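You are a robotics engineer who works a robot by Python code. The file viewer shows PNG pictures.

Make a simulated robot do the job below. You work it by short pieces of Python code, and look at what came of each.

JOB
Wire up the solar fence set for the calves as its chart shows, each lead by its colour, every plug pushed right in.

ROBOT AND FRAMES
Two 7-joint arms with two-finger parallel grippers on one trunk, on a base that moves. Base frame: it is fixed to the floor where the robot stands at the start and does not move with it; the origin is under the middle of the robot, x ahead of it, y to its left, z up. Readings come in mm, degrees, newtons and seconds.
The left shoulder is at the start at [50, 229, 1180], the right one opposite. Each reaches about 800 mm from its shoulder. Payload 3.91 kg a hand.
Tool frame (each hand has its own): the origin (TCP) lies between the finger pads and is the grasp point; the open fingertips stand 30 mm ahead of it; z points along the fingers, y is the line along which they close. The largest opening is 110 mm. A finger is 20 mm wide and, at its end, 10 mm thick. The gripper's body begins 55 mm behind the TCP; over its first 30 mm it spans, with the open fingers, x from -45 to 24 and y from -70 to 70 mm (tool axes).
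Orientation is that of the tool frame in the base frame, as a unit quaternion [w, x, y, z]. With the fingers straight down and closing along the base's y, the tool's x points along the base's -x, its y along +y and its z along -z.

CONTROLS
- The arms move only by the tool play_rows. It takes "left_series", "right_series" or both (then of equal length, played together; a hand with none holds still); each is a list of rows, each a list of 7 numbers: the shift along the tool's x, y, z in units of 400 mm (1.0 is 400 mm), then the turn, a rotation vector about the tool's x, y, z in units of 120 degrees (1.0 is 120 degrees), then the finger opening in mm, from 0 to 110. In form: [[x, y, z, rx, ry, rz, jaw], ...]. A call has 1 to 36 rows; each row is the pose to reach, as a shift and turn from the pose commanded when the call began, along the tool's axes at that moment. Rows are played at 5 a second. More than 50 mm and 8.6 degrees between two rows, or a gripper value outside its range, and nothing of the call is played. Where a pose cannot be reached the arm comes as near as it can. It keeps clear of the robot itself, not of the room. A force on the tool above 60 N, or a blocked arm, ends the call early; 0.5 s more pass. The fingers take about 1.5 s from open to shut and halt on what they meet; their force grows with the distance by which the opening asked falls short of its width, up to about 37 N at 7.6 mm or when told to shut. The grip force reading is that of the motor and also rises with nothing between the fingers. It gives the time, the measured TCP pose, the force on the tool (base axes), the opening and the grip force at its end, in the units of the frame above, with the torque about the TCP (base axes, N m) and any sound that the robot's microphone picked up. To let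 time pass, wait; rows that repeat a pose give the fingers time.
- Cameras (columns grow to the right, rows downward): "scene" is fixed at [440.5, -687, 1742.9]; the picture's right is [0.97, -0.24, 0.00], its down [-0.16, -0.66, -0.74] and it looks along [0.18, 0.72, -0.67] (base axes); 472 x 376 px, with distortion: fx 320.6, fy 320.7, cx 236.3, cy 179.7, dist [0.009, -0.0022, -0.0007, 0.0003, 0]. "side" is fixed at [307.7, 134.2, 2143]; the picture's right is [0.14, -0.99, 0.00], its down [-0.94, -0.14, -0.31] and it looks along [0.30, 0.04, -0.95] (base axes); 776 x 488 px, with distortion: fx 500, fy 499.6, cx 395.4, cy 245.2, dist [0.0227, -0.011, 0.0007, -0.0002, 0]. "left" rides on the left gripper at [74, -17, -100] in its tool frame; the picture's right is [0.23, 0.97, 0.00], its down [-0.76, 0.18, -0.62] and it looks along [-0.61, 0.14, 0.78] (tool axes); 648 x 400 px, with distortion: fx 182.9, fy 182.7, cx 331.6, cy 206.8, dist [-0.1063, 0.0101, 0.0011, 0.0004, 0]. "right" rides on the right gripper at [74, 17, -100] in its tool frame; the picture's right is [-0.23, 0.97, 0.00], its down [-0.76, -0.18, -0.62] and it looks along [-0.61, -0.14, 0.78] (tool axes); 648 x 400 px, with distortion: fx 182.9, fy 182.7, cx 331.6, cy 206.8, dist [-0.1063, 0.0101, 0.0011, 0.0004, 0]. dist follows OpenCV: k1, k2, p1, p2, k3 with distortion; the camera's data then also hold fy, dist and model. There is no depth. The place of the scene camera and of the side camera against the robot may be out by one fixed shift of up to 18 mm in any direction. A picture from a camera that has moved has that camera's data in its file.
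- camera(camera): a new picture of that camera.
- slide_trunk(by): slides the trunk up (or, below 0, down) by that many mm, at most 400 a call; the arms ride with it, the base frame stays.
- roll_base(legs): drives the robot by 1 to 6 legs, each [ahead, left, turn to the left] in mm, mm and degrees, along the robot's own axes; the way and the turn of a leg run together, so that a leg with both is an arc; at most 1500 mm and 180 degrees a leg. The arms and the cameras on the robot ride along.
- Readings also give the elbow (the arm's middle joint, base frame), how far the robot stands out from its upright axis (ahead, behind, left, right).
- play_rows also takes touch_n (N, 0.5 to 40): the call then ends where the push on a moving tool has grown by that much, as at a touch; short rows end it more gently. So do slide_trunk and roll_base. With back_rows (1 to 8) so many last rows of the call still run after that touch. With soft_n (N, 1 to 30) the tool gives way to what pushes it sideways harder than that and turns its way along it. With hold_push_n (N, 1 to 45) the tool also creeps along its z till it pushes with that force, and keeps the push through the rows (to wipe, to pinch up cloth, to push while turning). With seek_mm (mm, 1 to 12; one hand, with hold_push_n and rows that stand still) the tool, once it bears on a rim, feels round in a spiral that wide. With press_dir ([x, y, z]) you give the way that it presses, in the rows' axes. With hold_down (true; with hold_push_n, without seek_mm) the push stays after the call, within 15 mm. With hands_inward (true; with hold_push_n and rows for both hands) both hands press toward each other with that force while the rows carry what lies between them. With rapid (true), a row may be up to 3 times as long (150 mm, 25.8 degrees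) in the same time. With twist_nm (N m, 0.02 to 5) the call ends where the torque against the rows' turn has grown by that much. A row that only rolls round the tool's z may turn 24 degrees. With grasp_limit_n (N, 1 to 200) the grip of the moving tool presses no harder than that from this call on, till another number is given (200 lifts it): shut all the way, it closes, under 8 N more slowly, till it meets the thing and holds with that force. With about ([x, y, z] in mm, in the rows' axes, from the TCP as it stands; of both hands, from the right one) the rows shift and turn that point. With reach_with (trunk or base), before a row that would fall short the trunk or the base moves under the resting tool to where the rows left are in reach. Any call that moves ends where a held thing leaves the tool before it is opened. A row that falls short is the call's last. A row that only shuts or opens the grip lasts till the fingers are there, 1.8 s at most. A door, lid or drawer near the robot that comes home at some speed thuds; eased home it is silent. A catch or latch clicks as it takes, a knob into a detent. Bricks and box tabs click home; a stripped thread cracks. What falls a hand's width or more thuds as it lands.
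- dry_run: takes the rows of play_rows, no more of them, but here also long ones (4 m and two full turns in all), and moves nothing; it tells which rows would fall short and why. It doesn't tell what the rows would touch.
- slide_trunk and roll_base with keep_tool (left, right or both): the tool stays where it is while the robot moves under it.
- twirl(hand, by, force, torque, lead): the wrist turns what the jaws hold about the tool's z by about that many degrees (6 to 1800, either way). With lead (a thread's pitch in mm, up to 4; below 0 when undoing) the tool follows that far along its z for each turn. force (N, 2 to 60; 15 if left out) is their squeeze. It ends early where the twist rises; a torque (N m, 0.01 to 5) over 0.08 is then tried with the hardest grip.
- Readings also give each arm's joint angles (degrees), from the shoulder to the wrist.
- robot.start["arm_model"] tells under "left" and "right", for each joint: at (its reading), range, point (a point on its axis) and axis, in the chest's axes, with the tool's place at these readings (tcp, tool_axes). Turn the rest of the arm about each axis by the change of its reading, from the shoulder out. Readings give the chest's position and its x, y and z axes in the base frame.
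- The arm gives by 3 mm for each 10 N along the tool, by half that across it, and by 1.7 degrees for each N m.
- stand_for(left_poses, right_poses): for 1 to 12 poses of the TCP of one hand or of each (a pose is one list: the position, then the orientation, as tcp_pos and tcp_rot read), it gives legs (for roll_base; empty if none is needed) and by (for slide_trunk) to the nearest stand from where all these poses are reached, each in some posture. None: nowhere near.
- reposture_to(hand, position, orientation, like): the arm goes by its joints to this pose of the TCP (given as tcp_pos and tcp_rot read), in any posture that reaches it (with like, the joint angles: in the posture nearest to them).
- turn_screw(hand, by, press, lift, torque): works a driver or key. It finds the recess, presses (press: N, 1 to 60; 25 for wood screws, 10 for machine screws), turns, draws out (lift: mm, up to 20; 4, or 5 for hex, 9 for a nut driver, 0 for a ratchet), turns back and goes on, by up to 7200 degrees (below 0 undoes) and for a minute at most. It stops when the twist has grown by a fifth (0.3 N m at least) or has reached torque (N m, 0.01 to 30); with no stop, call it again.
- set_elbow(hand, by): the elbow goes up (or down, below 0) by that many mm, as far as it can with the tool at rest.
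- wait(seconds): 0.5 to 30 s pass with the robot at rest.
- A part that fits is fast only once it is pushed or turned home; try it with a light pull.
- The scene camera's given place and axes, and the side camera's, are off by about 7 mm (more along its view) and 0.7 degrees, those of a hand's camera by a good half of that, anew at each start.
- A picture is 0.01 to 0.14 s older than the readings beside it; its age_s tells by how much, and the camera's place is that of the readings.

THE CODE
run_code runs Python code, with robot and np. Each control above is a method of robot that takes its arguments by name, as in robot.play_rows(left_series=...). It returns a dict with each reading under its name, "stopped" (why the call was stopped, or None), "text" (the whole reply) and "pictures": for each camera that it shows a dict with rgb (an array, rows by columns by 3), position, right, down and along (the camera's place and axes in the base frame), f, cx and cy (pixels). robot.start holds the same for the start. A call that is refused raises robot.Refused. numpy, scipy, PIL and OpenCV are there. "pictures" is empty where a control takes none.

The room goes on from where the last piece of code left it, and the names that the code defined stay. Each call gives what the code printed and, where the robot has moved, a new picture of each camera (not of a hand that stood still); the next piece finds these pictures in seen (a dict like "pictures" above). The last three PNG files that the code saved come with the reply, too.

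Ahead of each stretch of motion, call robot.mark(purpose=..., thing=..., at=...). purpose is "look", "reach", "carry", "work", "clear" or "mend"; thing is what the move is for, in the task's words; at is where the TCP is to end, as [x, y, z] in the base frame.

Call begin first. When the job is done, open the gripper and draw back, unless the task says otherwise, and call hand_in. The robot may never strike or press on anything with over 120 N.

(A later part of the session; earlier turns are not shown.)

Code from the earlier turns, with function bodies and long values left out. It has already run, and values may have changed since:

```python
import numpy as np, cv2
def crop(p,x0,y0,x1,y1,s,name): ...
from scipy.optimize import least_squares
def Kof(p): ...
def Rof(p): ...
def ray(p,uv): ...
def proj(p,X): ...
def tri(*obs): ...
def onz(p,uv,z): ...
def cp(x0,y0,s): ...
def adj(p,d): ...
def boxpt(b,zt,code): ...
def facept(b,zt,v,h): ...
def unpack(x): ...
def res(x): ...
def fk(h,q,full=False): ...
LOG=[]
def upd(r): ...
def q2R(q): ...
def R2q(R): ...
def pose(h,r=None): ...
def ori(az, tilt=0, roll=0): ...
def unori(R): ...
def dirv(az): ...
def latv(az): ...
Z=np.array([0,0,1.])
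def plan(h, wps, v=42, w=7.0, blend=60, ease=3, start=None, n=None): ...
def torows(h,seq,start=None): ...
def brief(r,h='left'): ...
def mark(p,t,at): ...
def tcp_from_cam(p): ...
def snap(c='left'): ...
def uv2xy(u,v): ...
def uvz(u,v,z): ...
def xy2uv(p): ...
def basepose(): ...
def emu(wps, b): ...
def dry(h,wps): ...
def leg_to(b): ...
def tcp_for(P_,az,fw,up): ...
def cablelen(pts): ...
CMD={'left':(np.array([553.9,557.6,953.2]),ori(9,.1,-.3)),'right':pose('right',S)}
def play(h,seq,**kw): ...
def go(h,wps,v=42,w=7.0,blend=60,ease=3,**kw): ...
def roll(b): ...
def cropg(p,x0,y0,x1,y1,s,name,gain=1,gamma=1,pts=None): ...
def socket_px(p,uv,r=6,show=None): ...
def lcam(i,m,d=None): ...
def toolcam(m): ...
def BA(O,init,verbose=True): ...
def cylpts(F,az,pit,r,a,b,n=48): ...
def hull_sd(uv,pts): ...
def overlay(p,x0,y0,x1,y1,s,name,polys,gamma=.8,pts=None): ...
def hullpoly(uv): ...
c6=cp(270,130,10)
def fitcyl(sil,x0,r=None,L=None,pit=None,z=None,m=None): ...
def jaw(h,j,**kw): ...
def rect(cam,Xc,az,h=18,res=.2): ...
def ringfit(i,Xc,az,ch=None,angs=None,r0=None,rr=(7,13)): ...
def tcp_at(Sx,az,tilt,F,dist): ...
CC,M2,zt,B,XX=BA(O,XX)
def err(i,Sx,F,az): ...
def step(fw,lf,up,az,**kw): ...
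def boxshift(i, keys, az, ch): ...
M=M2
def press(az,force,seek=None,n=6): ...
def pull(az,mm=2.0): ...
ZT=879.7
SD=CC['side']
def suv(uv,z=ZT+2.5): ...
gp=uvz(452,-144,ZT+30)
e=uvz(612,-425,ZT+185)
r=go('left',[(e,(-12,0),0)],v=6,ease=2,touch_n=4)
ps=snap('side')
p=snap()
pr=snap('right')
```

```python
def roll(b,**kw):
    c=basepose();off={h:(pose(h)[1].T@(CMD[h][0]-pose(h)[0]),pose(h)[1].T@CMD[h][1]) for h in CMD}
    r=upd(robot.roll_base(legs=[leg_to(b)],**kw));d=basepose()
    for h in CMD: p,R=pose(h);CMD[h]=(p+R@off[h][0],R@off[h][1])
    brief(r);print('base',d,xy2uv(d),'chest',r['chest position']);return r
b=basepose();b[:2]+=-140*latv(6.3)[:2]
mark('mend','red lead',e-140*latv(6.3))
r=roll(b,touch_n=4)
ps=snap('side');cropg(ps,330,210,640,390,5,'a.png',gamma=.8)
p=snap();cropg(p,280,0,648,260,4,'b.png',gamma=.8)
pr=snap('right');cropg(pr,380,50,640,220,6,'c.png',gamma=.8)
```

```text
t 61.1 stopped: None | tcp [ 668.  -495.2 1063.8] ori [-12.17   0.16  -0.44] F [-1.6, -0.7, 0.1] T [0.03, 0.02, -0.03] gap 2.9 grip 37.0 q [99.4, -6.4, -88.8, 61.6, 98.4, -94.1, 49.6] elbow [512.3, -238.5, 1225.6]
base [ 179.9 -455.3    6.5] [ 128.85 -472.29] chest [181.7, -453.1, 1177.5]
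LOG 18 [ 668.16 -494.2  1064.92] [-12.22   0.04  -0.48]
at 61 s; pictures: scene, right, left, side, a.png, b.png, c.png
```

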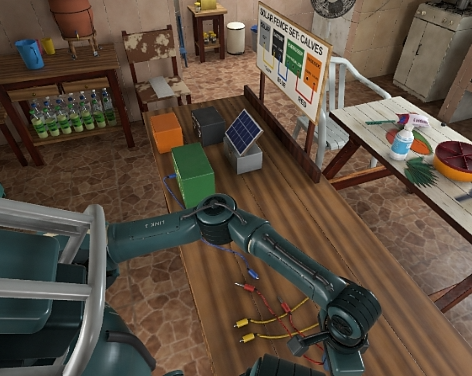

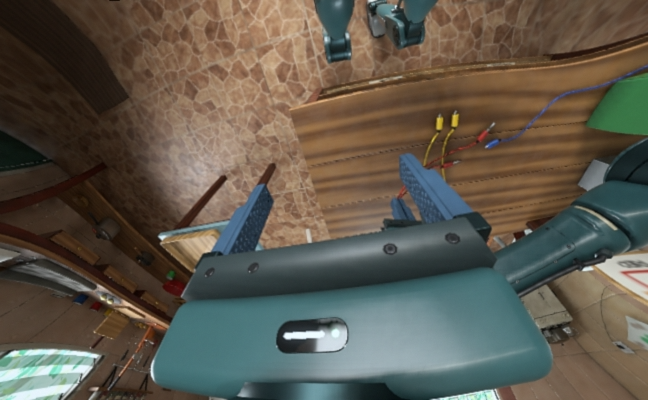

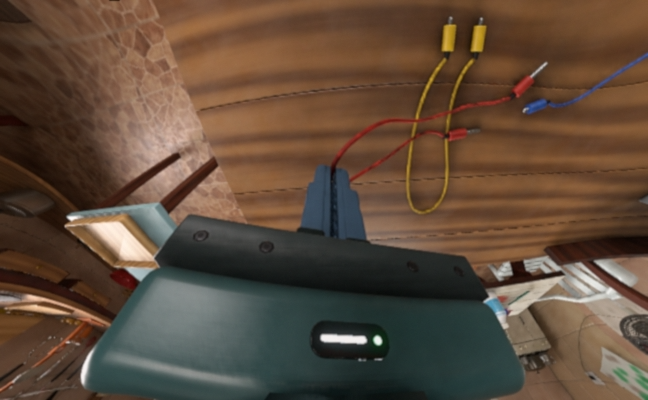

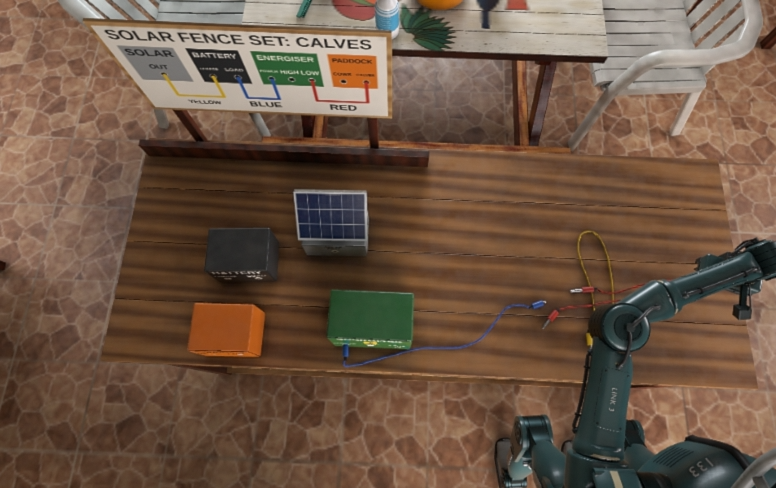

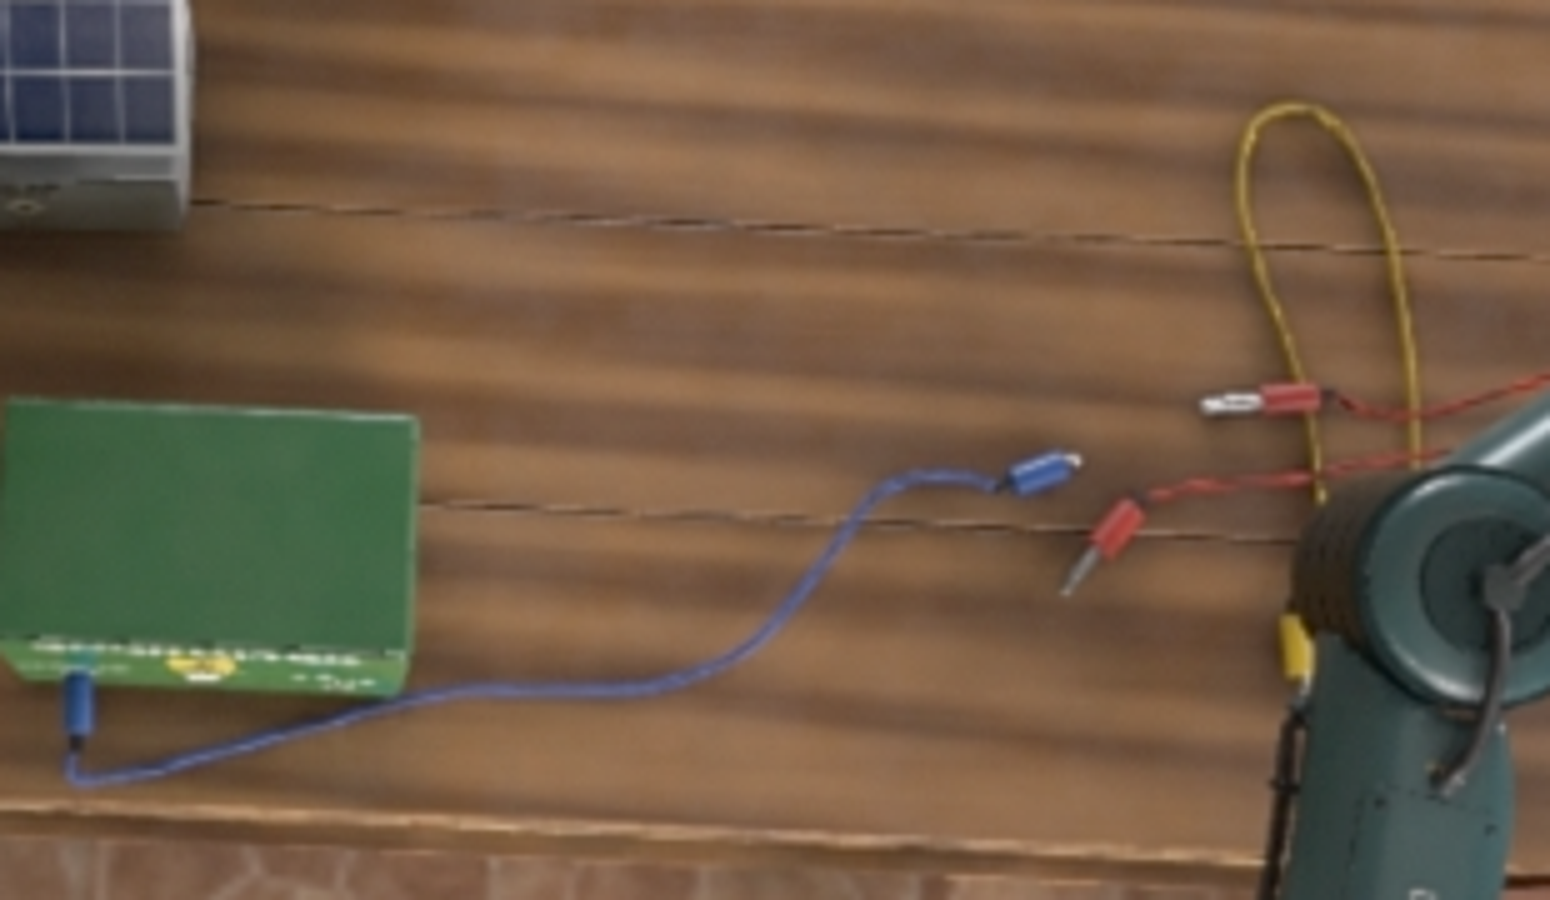

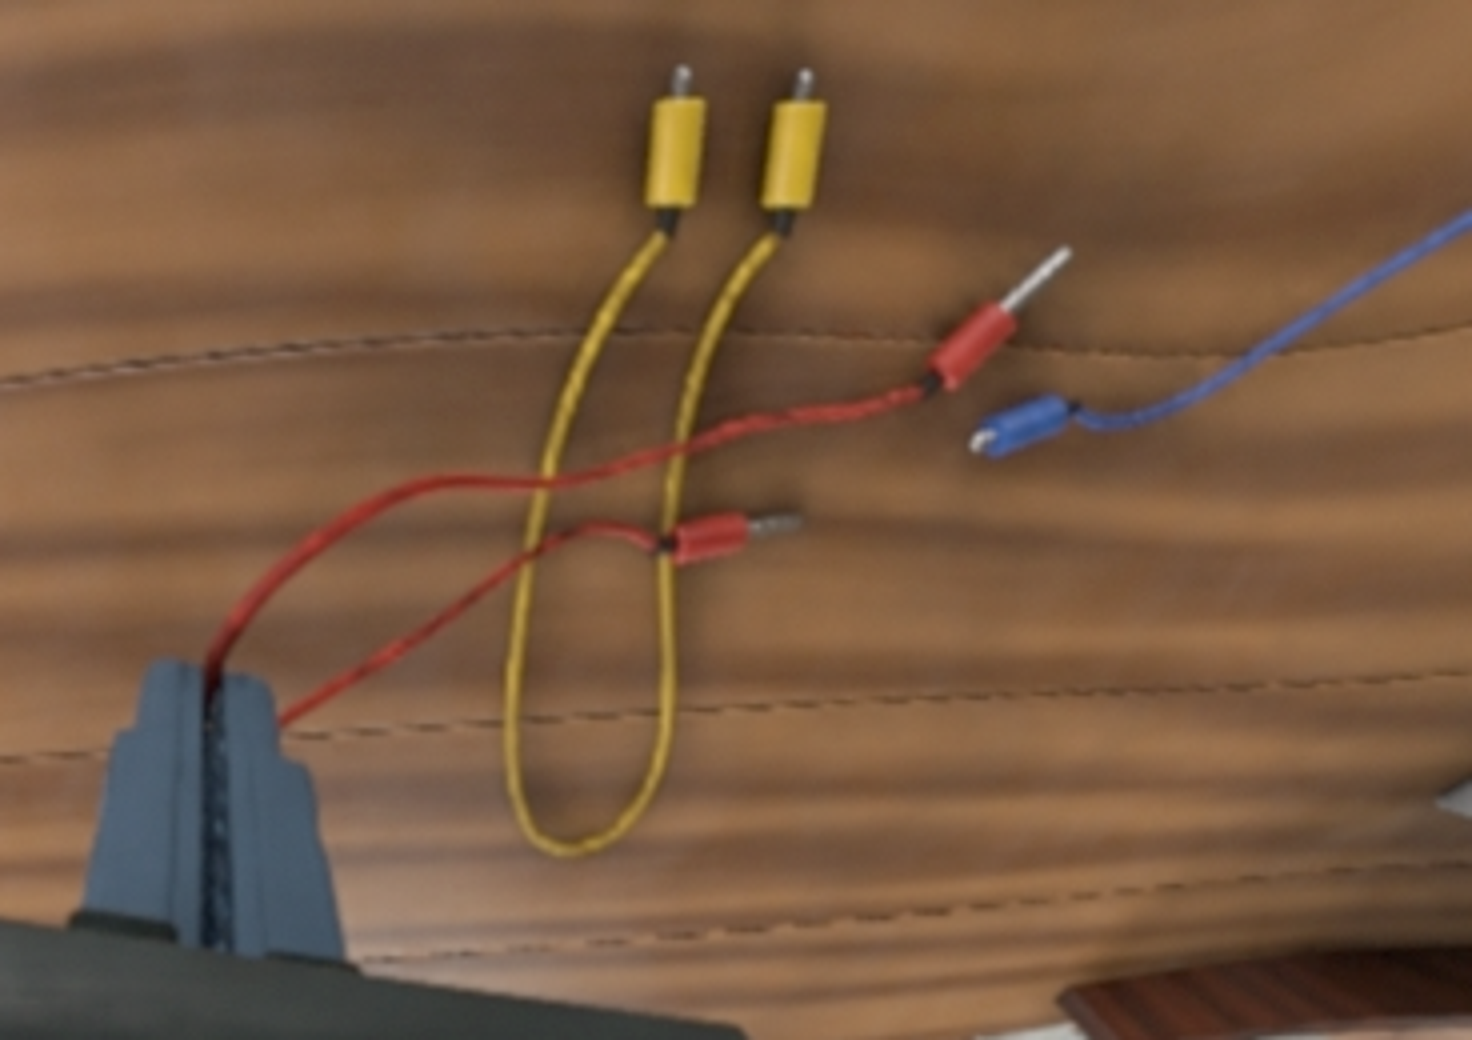

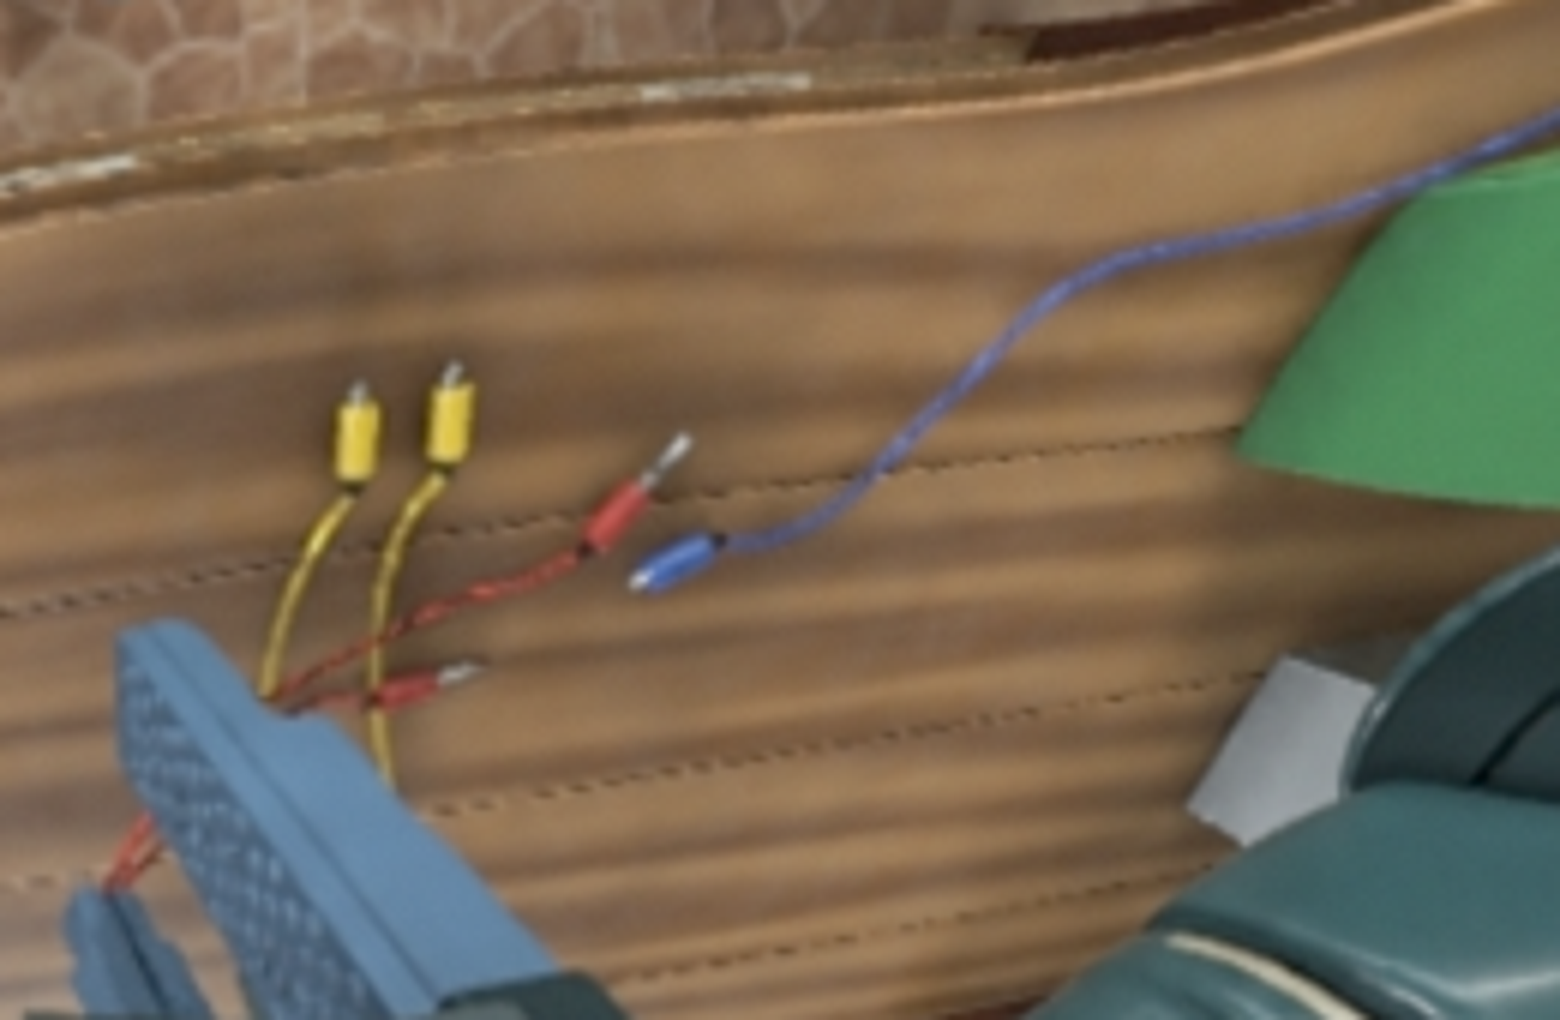

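```python
s5=cp(330,210,5);b18=cp(280,0,4);c=lcam(18,M)
tl=onz(c,b18(1078,408),ZT+6.5);tp=onz(c,b18(975,443),ZT+6.5)
print('b2',tl,tp,onz(SD,s5(997,487),ZT+6.5),onz(SD,s5(1080,459),ZT+6.5))
print('r1',onz(c,b18(925,388),ZT+8),onz(c,b18(1068,252),ZT+8))
d=tp-tl;azb=np.degrees(np.arctan2(d[1],d[0]));print(azb,np.linalg.norm(d))
TL=8
Fw=tp-8*dirv(azb);g=Fw-18.5*dirv(azb);g[2]=ZT+32
dn=uvz(612,-590,ZT+37)
w=[(dn,(-12,0),0),(dn+Z*60,(-15,0),28),(g+Z*60-15*dirv(azb),(azb,TL),28),(g,(azb,TL),28),(g+Z*150,(azb,TL),0)]
dry('left',w)
mark('mend','red lead',dn)
r=go('left',w[:1],v=25)
r=jaw('left',26)
mark('reach','blue lead',g)
r=go('left',[(dn+Z*85,(-18,2),26),(g+Z*100+[0,-90,0],(azb+10,TL),26),(g+Z*50-12*dirv(azb),(azb,TL),26)],v=38)
p=snap();cropg(p,250,70,410,240,7,'a.png',gamma=.8)
```

```text
b2 [ 600.54 -156.06  886.2 ] [ 620.44 -198.31  886.2 ] [ 602.22 -157.91  886.2 ] [ 622.88 -198.56  886.2 ]
r1 [ 604.7  -233.06  887.7 ] [ 552.7  -196.06  887.7 ]
-64.78313490094426 46.701435929962656
every row is in reach
t 63.4 stopped: None | tcp [ 671.  -519.3  916.1] ori [-12.17   0.17  -0.56] F [0.6, -0.3, -0.3] T [0.01, 0.0, -0.01] gap 2.9 grip 37.1 q [84.7, -12.1, -97.0, 55.1, 89.4, -81.8, 48.6] elbow [505.8, -268.8, 1148.2]
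   > left joints allow a turn about the tool's z of: [220.0, -120.0]
t 64.1 stopped: None | tcp [ 670.9 -519.4  916. ] ori [-12.17   0.17  -0.56] F [-0.1, 0.0, 0.4] T [0.01, -0.01, -0.02] gap 25.5 grip 0.0 q [84.7, -12.1, -97.0, 55.1, 89.4, -81.8, 48.6] elbow [505.8, -268.8, 1148.2]
   > left joints allow a turn about the tool's z of: [220.0, -120.0]
t 67.9 stopped: None | tcp [ 603.  -165.2  960.6] ori [-64.73   8.39  -0.39] F [0.0, 0.3, 0.0] T [0.01, 0.03, 0.04] gap 25.5 grip 0.0 q [86.3, 57.0, -91.1, 106.2, 90.5, -78.9, -22.5] elbow [357.8, 47.1, 1168.3]
   > left joints allow a turn about the tool's z of: [150.0, -190.0]
LOG 19 [ 602.99 -163.45  960.1 ] [-64.69   8.48  -0.32]
at 68 s; pictures: scene, left, side, a.png
```

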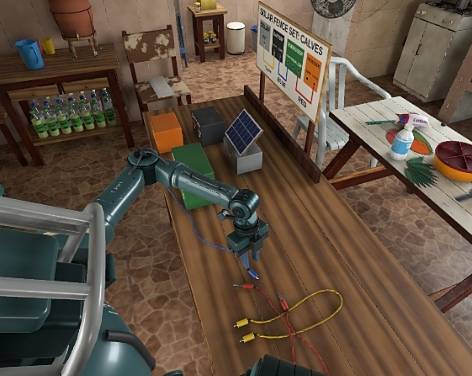

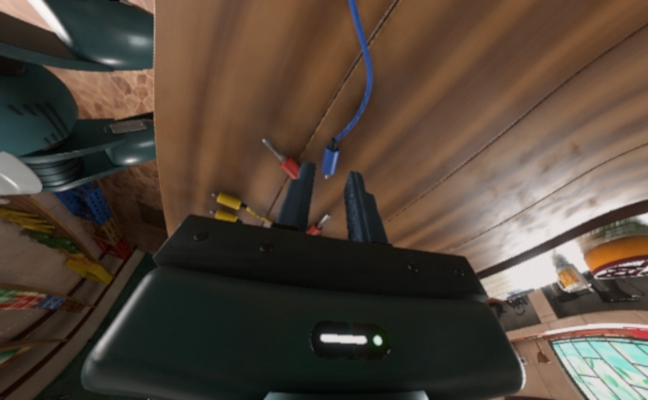

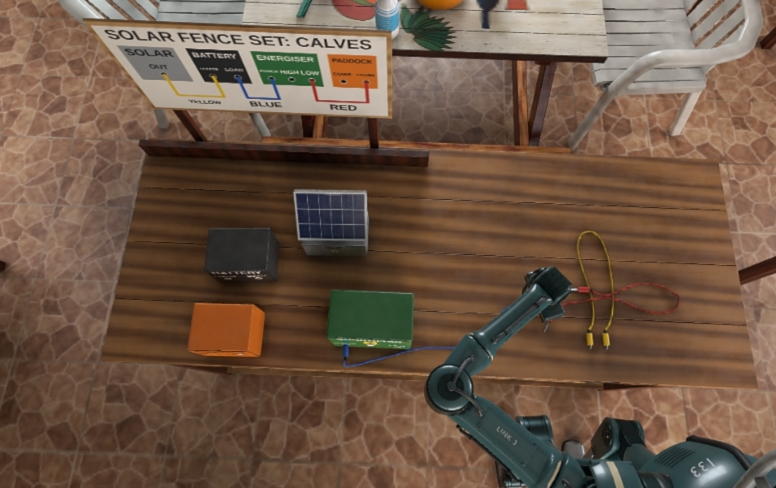

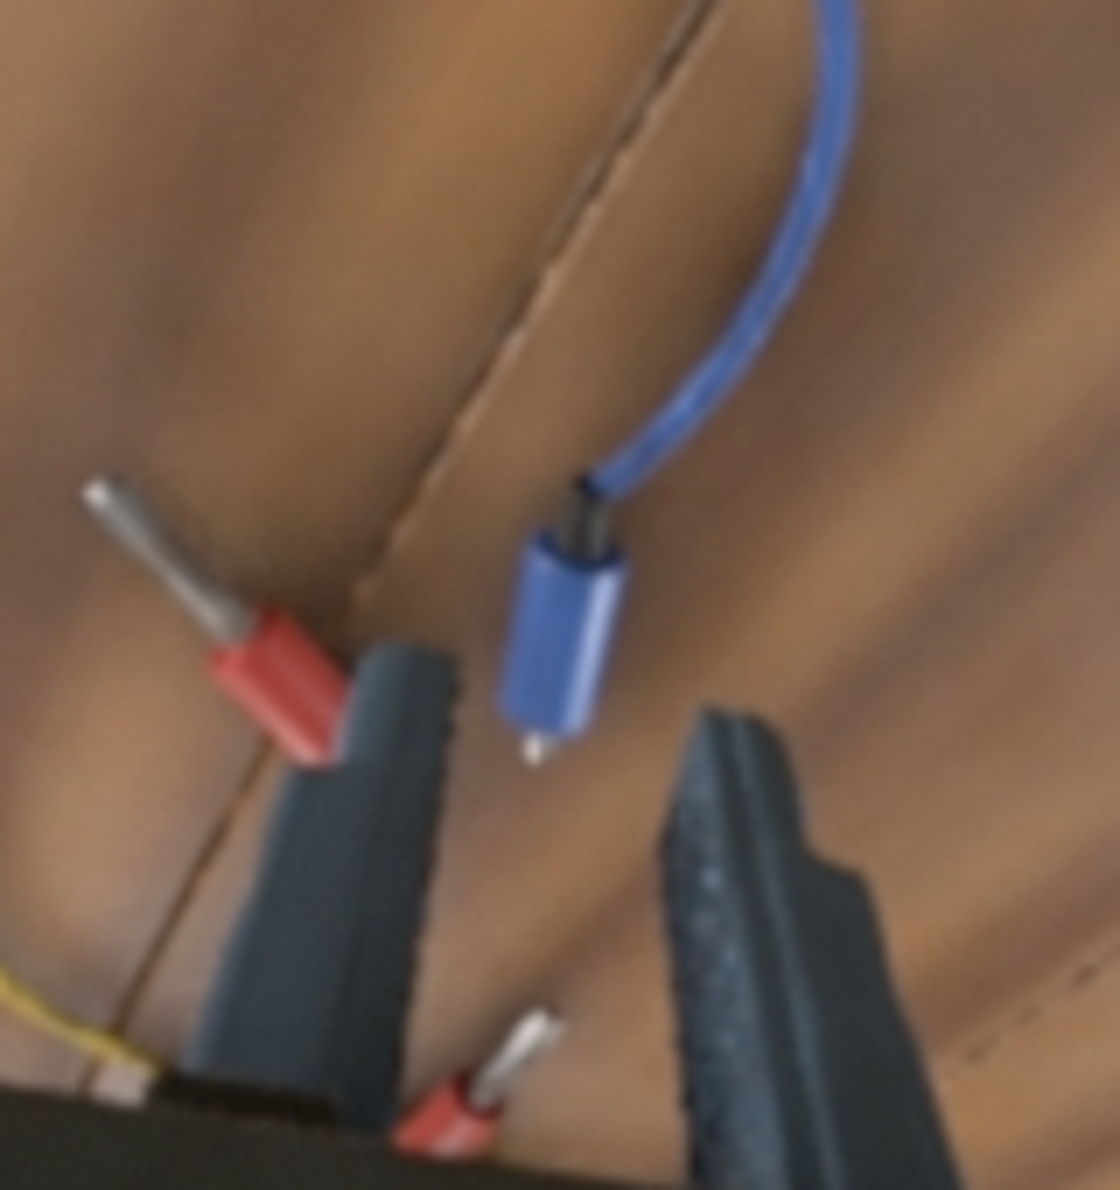

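```python
c19=cp(250,70,7)
sil={19:[c19(*u) for u in[(526,555),(512,630),(498,700),(510,724),(560,742),(585,734),(603,670),(618,610),(629,570),(541,535)]]}
xb=fitcyl(sil,[Fw[0],Fw[1],886.3,azb,0,6.5,29],r=6.5,pit=0,z=886.3)
c=lcam(19,M);print(onz(c,c19(532,760),886.3),onz(c,c19(592,487),886.3))
Pw,d=cylpts(xb[:3],xb[3],xb[4],xb[5],0,-xb[6])
overlay(LOG[19],300,120,370,190,12,'a.png',[hullpoly(proj(c,Pw)),proj(c,Pw[48:])])
azb=xb[3];g=xb[:3]-18.5*dirv(azb);g[2]=ZT+31.8
off=CMD['left'][0]-(LOG[19]['tcp'][0]+pose('left')[0])/2;print(g,off)
```

```text
rms 1.1714164840197376 [ 616.76 -190.9   886.34  -63.36   -0.02    6.85   27.42]
[ 620.66 -199.24  886.3 ] [ 599.4  -157.28  886.3 ]
[ 608.47 -174.37  911.5 ] [1.04 0.84 1.35]
at 68 s; pictures: a.png
```

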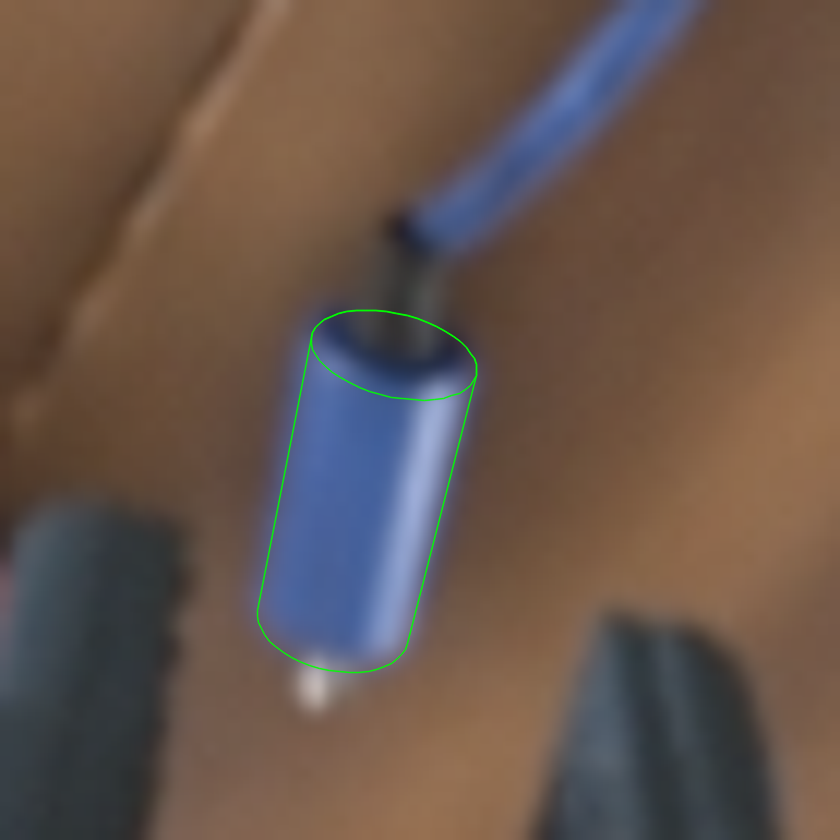

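```python
def grasp(g,az,tl,off,j=26):
    r=go('left',[(g+off+Z*6,(az,tl),j)],v=20)
    dz=pose('left')[0]-(g+Z*6);print('dev',dz)
    r=go('left',[(CMD['left'][0]-Z*6-dz*[.5,.5,1],(az,tl),j)],v=3,ease=1,touch_n=2.5)
    r=jaw('left',0);return r
mark('reach','blue lead',g)
r=grasp(g,azb,TL,off)
p=snap();cropg(p,270,130,390,240,10,'a.png',gamma=.8)
```

```text
t 69.5 stopped: None | tcp [ 606.7 -175.2  917.3] ori [-63.28   8.21  -0.2 ] F [-0.1, -0.2, 1.5] T [0.03, 0.04, 0.02] gap 25.5 grip 0.2 q [84.4, 54.2, -95.6, 104.5, 87.2, -73.4, -19.7] elbow [369.1, 41.2, 1153.2]
   > left joints allow a turn about the tool's z of: [150.0, -190.0]
dev [-1.77 -0.83 -0.2 ]
t 70.3 stopped: None | tcp [ 608.  -174.2  911.3] ori [-63.28   8.21  -0.2 ] F [-0.5, -0.2, 0.0] T [0.0, 0.0, 0.02] gap 25.5 grip 0.0 q [83.7, 54.1, -95.8, 104.2, 86.6, -72.7, -19.8] elbow [370.9, 43.0, 1153.0]
   > left joints allow a turn about the tool's z of: [150.0, -190.0]
t 71.1 stopped: None | tcp [ 608.  -174.2  911.2] ori [-63.28   8.21  -0.2 ] F [-0.4, 0.4, 0.3] T [0.05, 0.0, 0.0] gap 13.0 grip 36.8 q [83.7, 54.1, -95.8, 104.2, 86.6, -72.7, -19.8] elbow [370.9, 43.0, 1153.0]
   > left joints allow a turn about the tool's z of: [150.0, -190.0]
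LOG 20 [ 608.19 -175.12  912.15] [-63.35   8.15  -0.14]
at 71 s; pictures: scene, left, side, a.png
```

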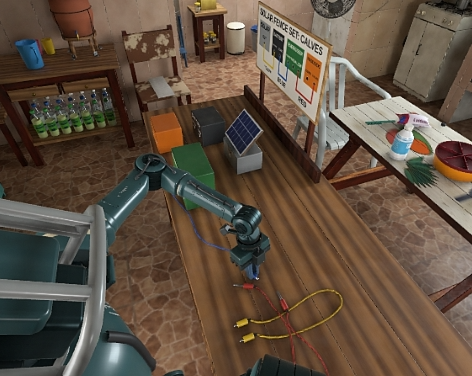

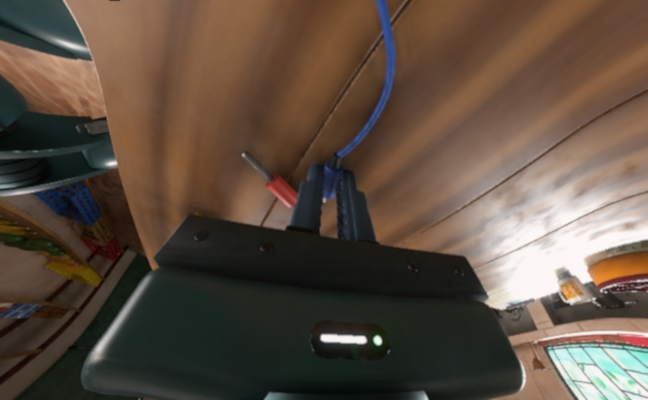

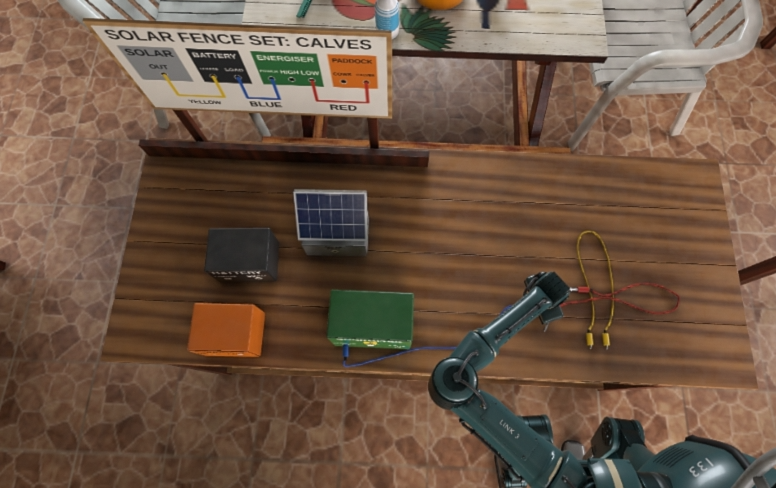

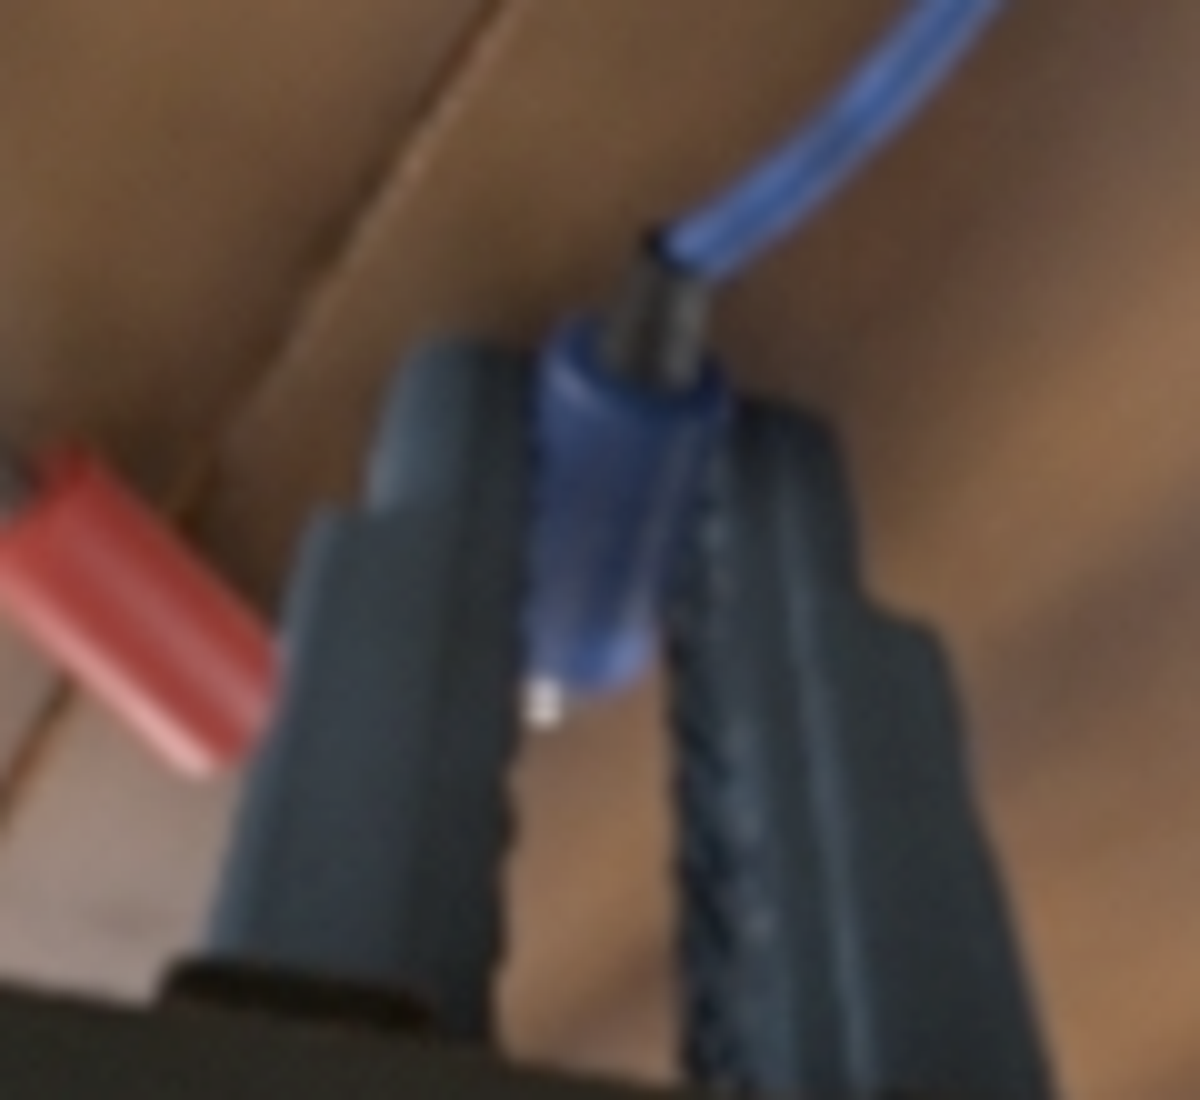

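```python
T,R=LOG[20]['tcp'];T=(T+pose('left')[0])/2
# plug front in the tool frame from its outline and its height on the table
cT=toolcam(M)
def fit_in_hand(i,pts,r,L,down,tl):
    def rs(x):
        Rr=ori(0,tl);Fw=np.array([x[0],x[1],-x[2]]);Pw,d=cylpts(Fw,0,x[3],r,0,-L)
        return np.r_[hull_sd(proj(cT,Pw@Rr),pts)/.4,(x[2]-down)/.6,x[1]/.5,x[3]/1.5]
    s=least_squares(rs,[20,0,down,0],loss='soft_l1');x=s.x;Rr=ori(0,tl)
    Pw,d=cylpts(np.array([x[0],x[1],-x[2]]),0,x[3],r,0,-L)
    overlay(LOG[i],300,145,370,220,12,'h.png',[hullpoly(proj(cT,Pw@Rr)),proj(cT,Pw[48:]@Rr)],gamma=.7)
    F=Rr.T@np.array([x[0],x[1],-x[2]]);print('fw,left,down,pitch',x,'F',F,'rms',np.sqrt(np.mean(s.fun**2)));return F
F=fit_in_hand(20,[c6(*u) for u in[(541,365),(552,335),(585,316),(728,385),(715,355),(657,635),(640,678),(600,697),(570,695)]],6.85,28,T[2]-886.7,8.2)
TL=8.2
bL=np.r_[uv2xy(130,-70),6.3]
w1=[(CMD['left'][0]+Z*90+[-15,25,0],(-55,TL),0),(uvz(420,-75,1185),(6,TL),0)]
LD=XX['LOAD2'];pre_=tcp_at(LD,9,TL,F,20)
w2=[(uvz(540,350,1120),(9,TL),0),(pre_+Z*75-30*latv(9),(9,TL),0),(pre_,(9,TL),0),(pre_+22*dirv(9),(9,TL),0)]
dry('left',w1+emu(w2,bL));print(xy2uv(pre_),pre_)
```

```text
fw,left,down,pitch [18.11 -0.26 25.16  0.01] F [-14.33  -0.26  27.48] rms 0.6353146482133066
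left hand would fall short: row 2 (row 2: joint 6 at its end (1 is at the shoulder); short by 9.0 mm and 2.0 degrees; another posture of the arm reaches the last pose; with reach_with the robot looks for a place from which the rows are in reach)
[584.64 456.47] [531.02 517.87 949.24]
at 71 s; pictures: scene, side, h.png
```

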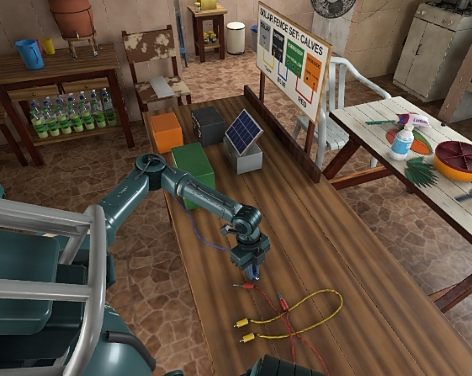

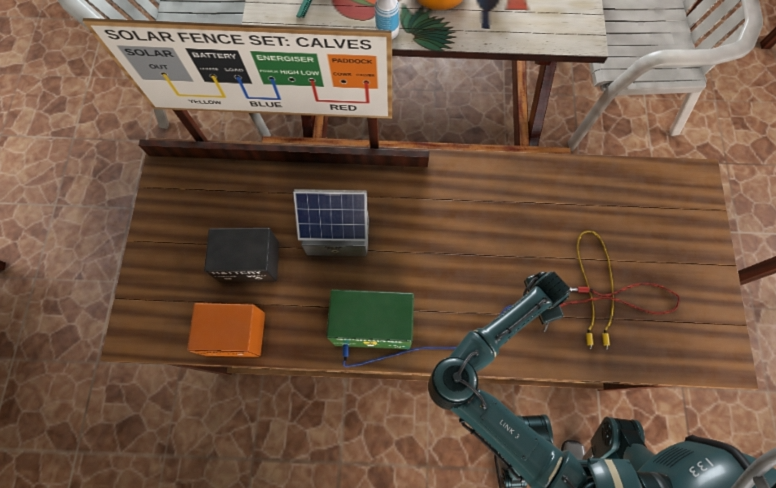

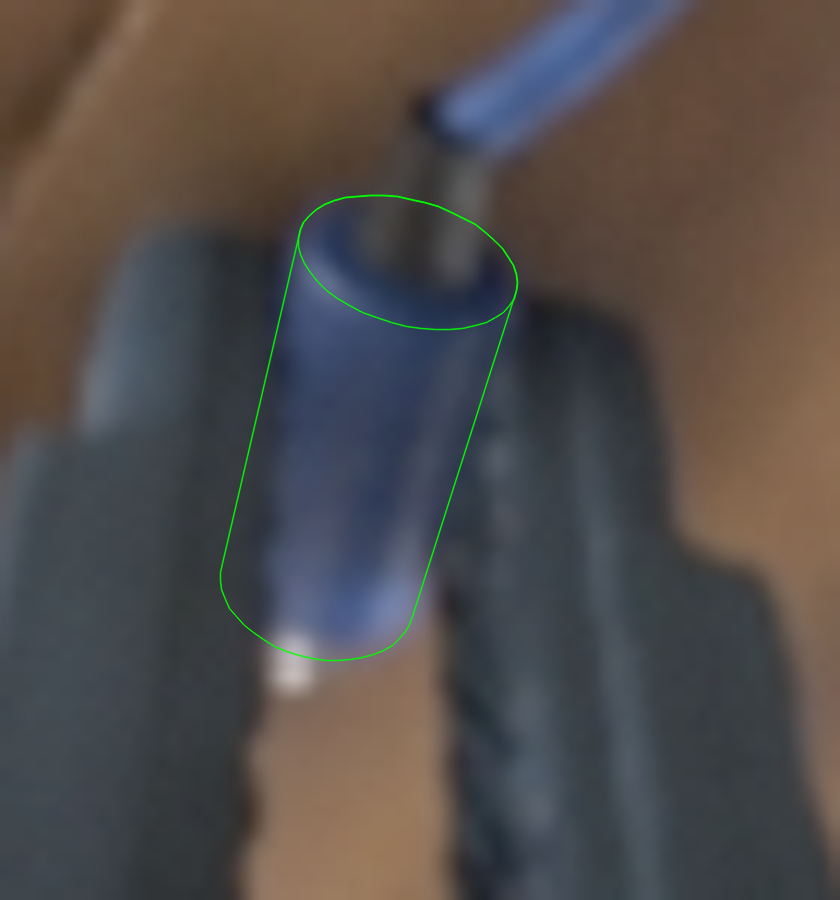

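```python
w1=[(CMD['left'][0]+Z*80+[-20,30,0],(-55,TL),0),(uvz(420,-75,1140),(6,14),0)]
seq=plan('left',w1,v=38,start=CMD['left'])
d=robot.dry_run(left_series=torows('left',seq,CMD['left']))['text'];print(d)
if 'every row' in d:
    mark('carry','blue lead',tcp_at(LD,9,TL,F,0))
    r=play('left',seq)
    r=roll(bL)
    p=snap()
    ps=snap('side');cropg(ps,180,200,480,420,4.5,'a.png',gamma=.8)
```

```text
every row is in reach
t 74.5 stopped: None | tcp [ 423.3  -29.6 1139.4] ori [ 6.06 13.54 -0.49] F [-0.1, 0.1, 0.7] T [0.0, 0.0, 0.0] gap 13.1 grip 37.3 q [106.0, 97.7, -70.8, 129.9, 104.5, -106.4, 33.7] elbow [142.5, 84.5, 1178.2]
   > left joints allow a turn about the tool's z of: [200.0, -130.0]
t 78.5 stopped: None | tcp [ 378.4  373.3 1137.9] ori [ 5.94 13.66 -0.48] F [0.2, 0.4, -0.4] T [-0.05, -0.01, 0.01] gap 13.1 grip 37.3 q [106.1, 97.8, -70.8, 129.8, 104.5, -106.4, 33.6] elbow [98.3, 487.8, 1177.4]
base [133.5 -51.4   6.7] [127.05 -65.74] chest [135.0, -50.9, 1177.9]
LOG 21 [ 378.72  372.35 1140.41] [ 5.97 13.62 -0.43]
at 79 s; pictures: scene, right, left, side, a.png
```

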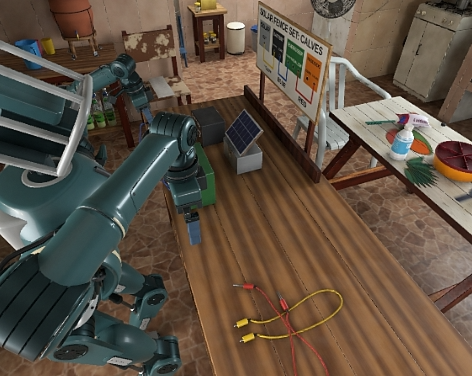

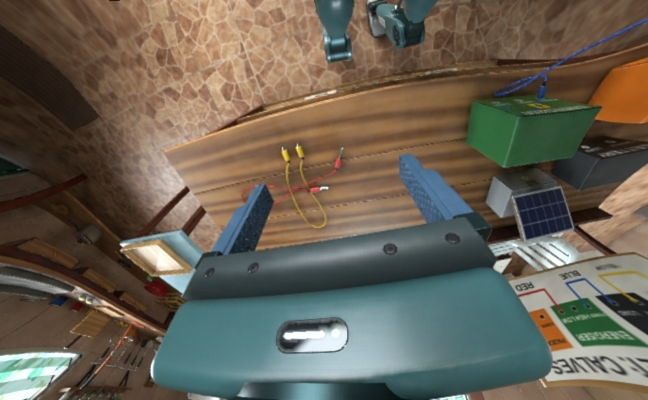

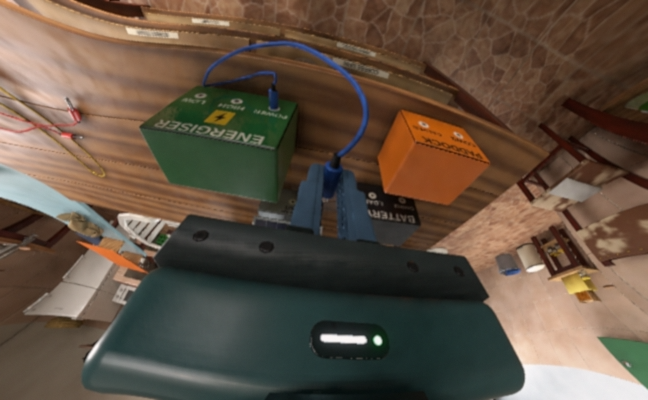

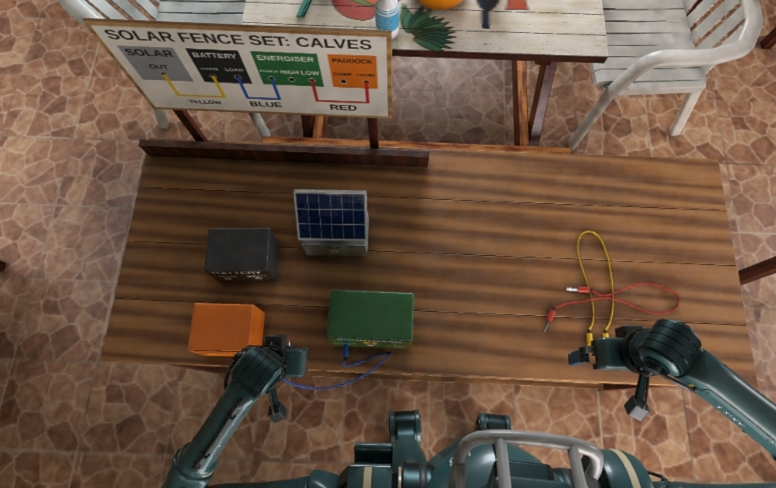

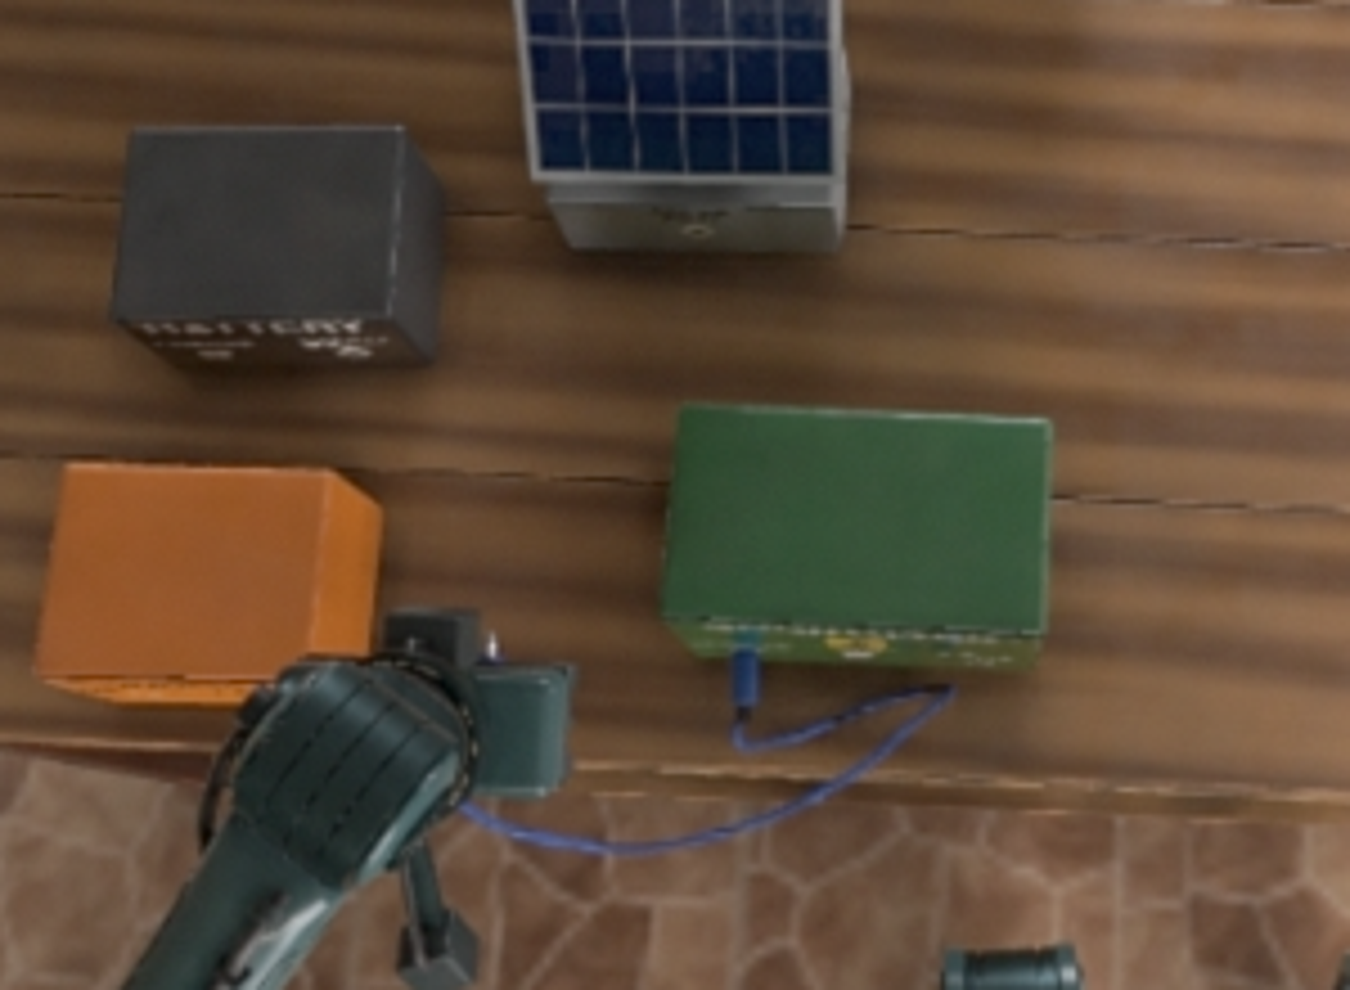

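```python
e=uvz(582,397,968)
w=[(uvz(500,385,1110),(8,10),0),(uvz(578,390,1030),(9,TL),0),(e,(9,TL),0)]
seq=plan('left',w,v=30,start=CMD['left'])
d=robot.dry_run(left_series=torows('left',seq,CMD['left']))['text'];print(d)
if 'every row' in d:
    mark('carry','blue lead',tcp_at(LD,9,TL,F,0))
    r=play('left',seq)
    p=snap();cropg(p,260,100,480,250,7,'a.png',gamma=.6,pts=proj(lcam(len(LOG)-1,M),[LD]))
```

```text
every row is in reach
t 81.4 stopped: None | tcp [530.4 454.  967.3] ori [ 8.95  7.8  -0.27] F [0.6, -0.8, -1.1] T [0.03, 0.01, -0.02] gap 13.1 grip 36.6 q [85.1, 78.0, -88.2, 95.6, 86.3, -79.7, 20.2] elbow [207.0, 488.5, 1169.3]
   > left joints allow a turn about the tool's z of: [190.0, -150.0]
LOG 22 [532.17 454.   966.91] [ 8.97  7.76 -0.34]
at 81 s; pictures: scene, left, side, a.png
```

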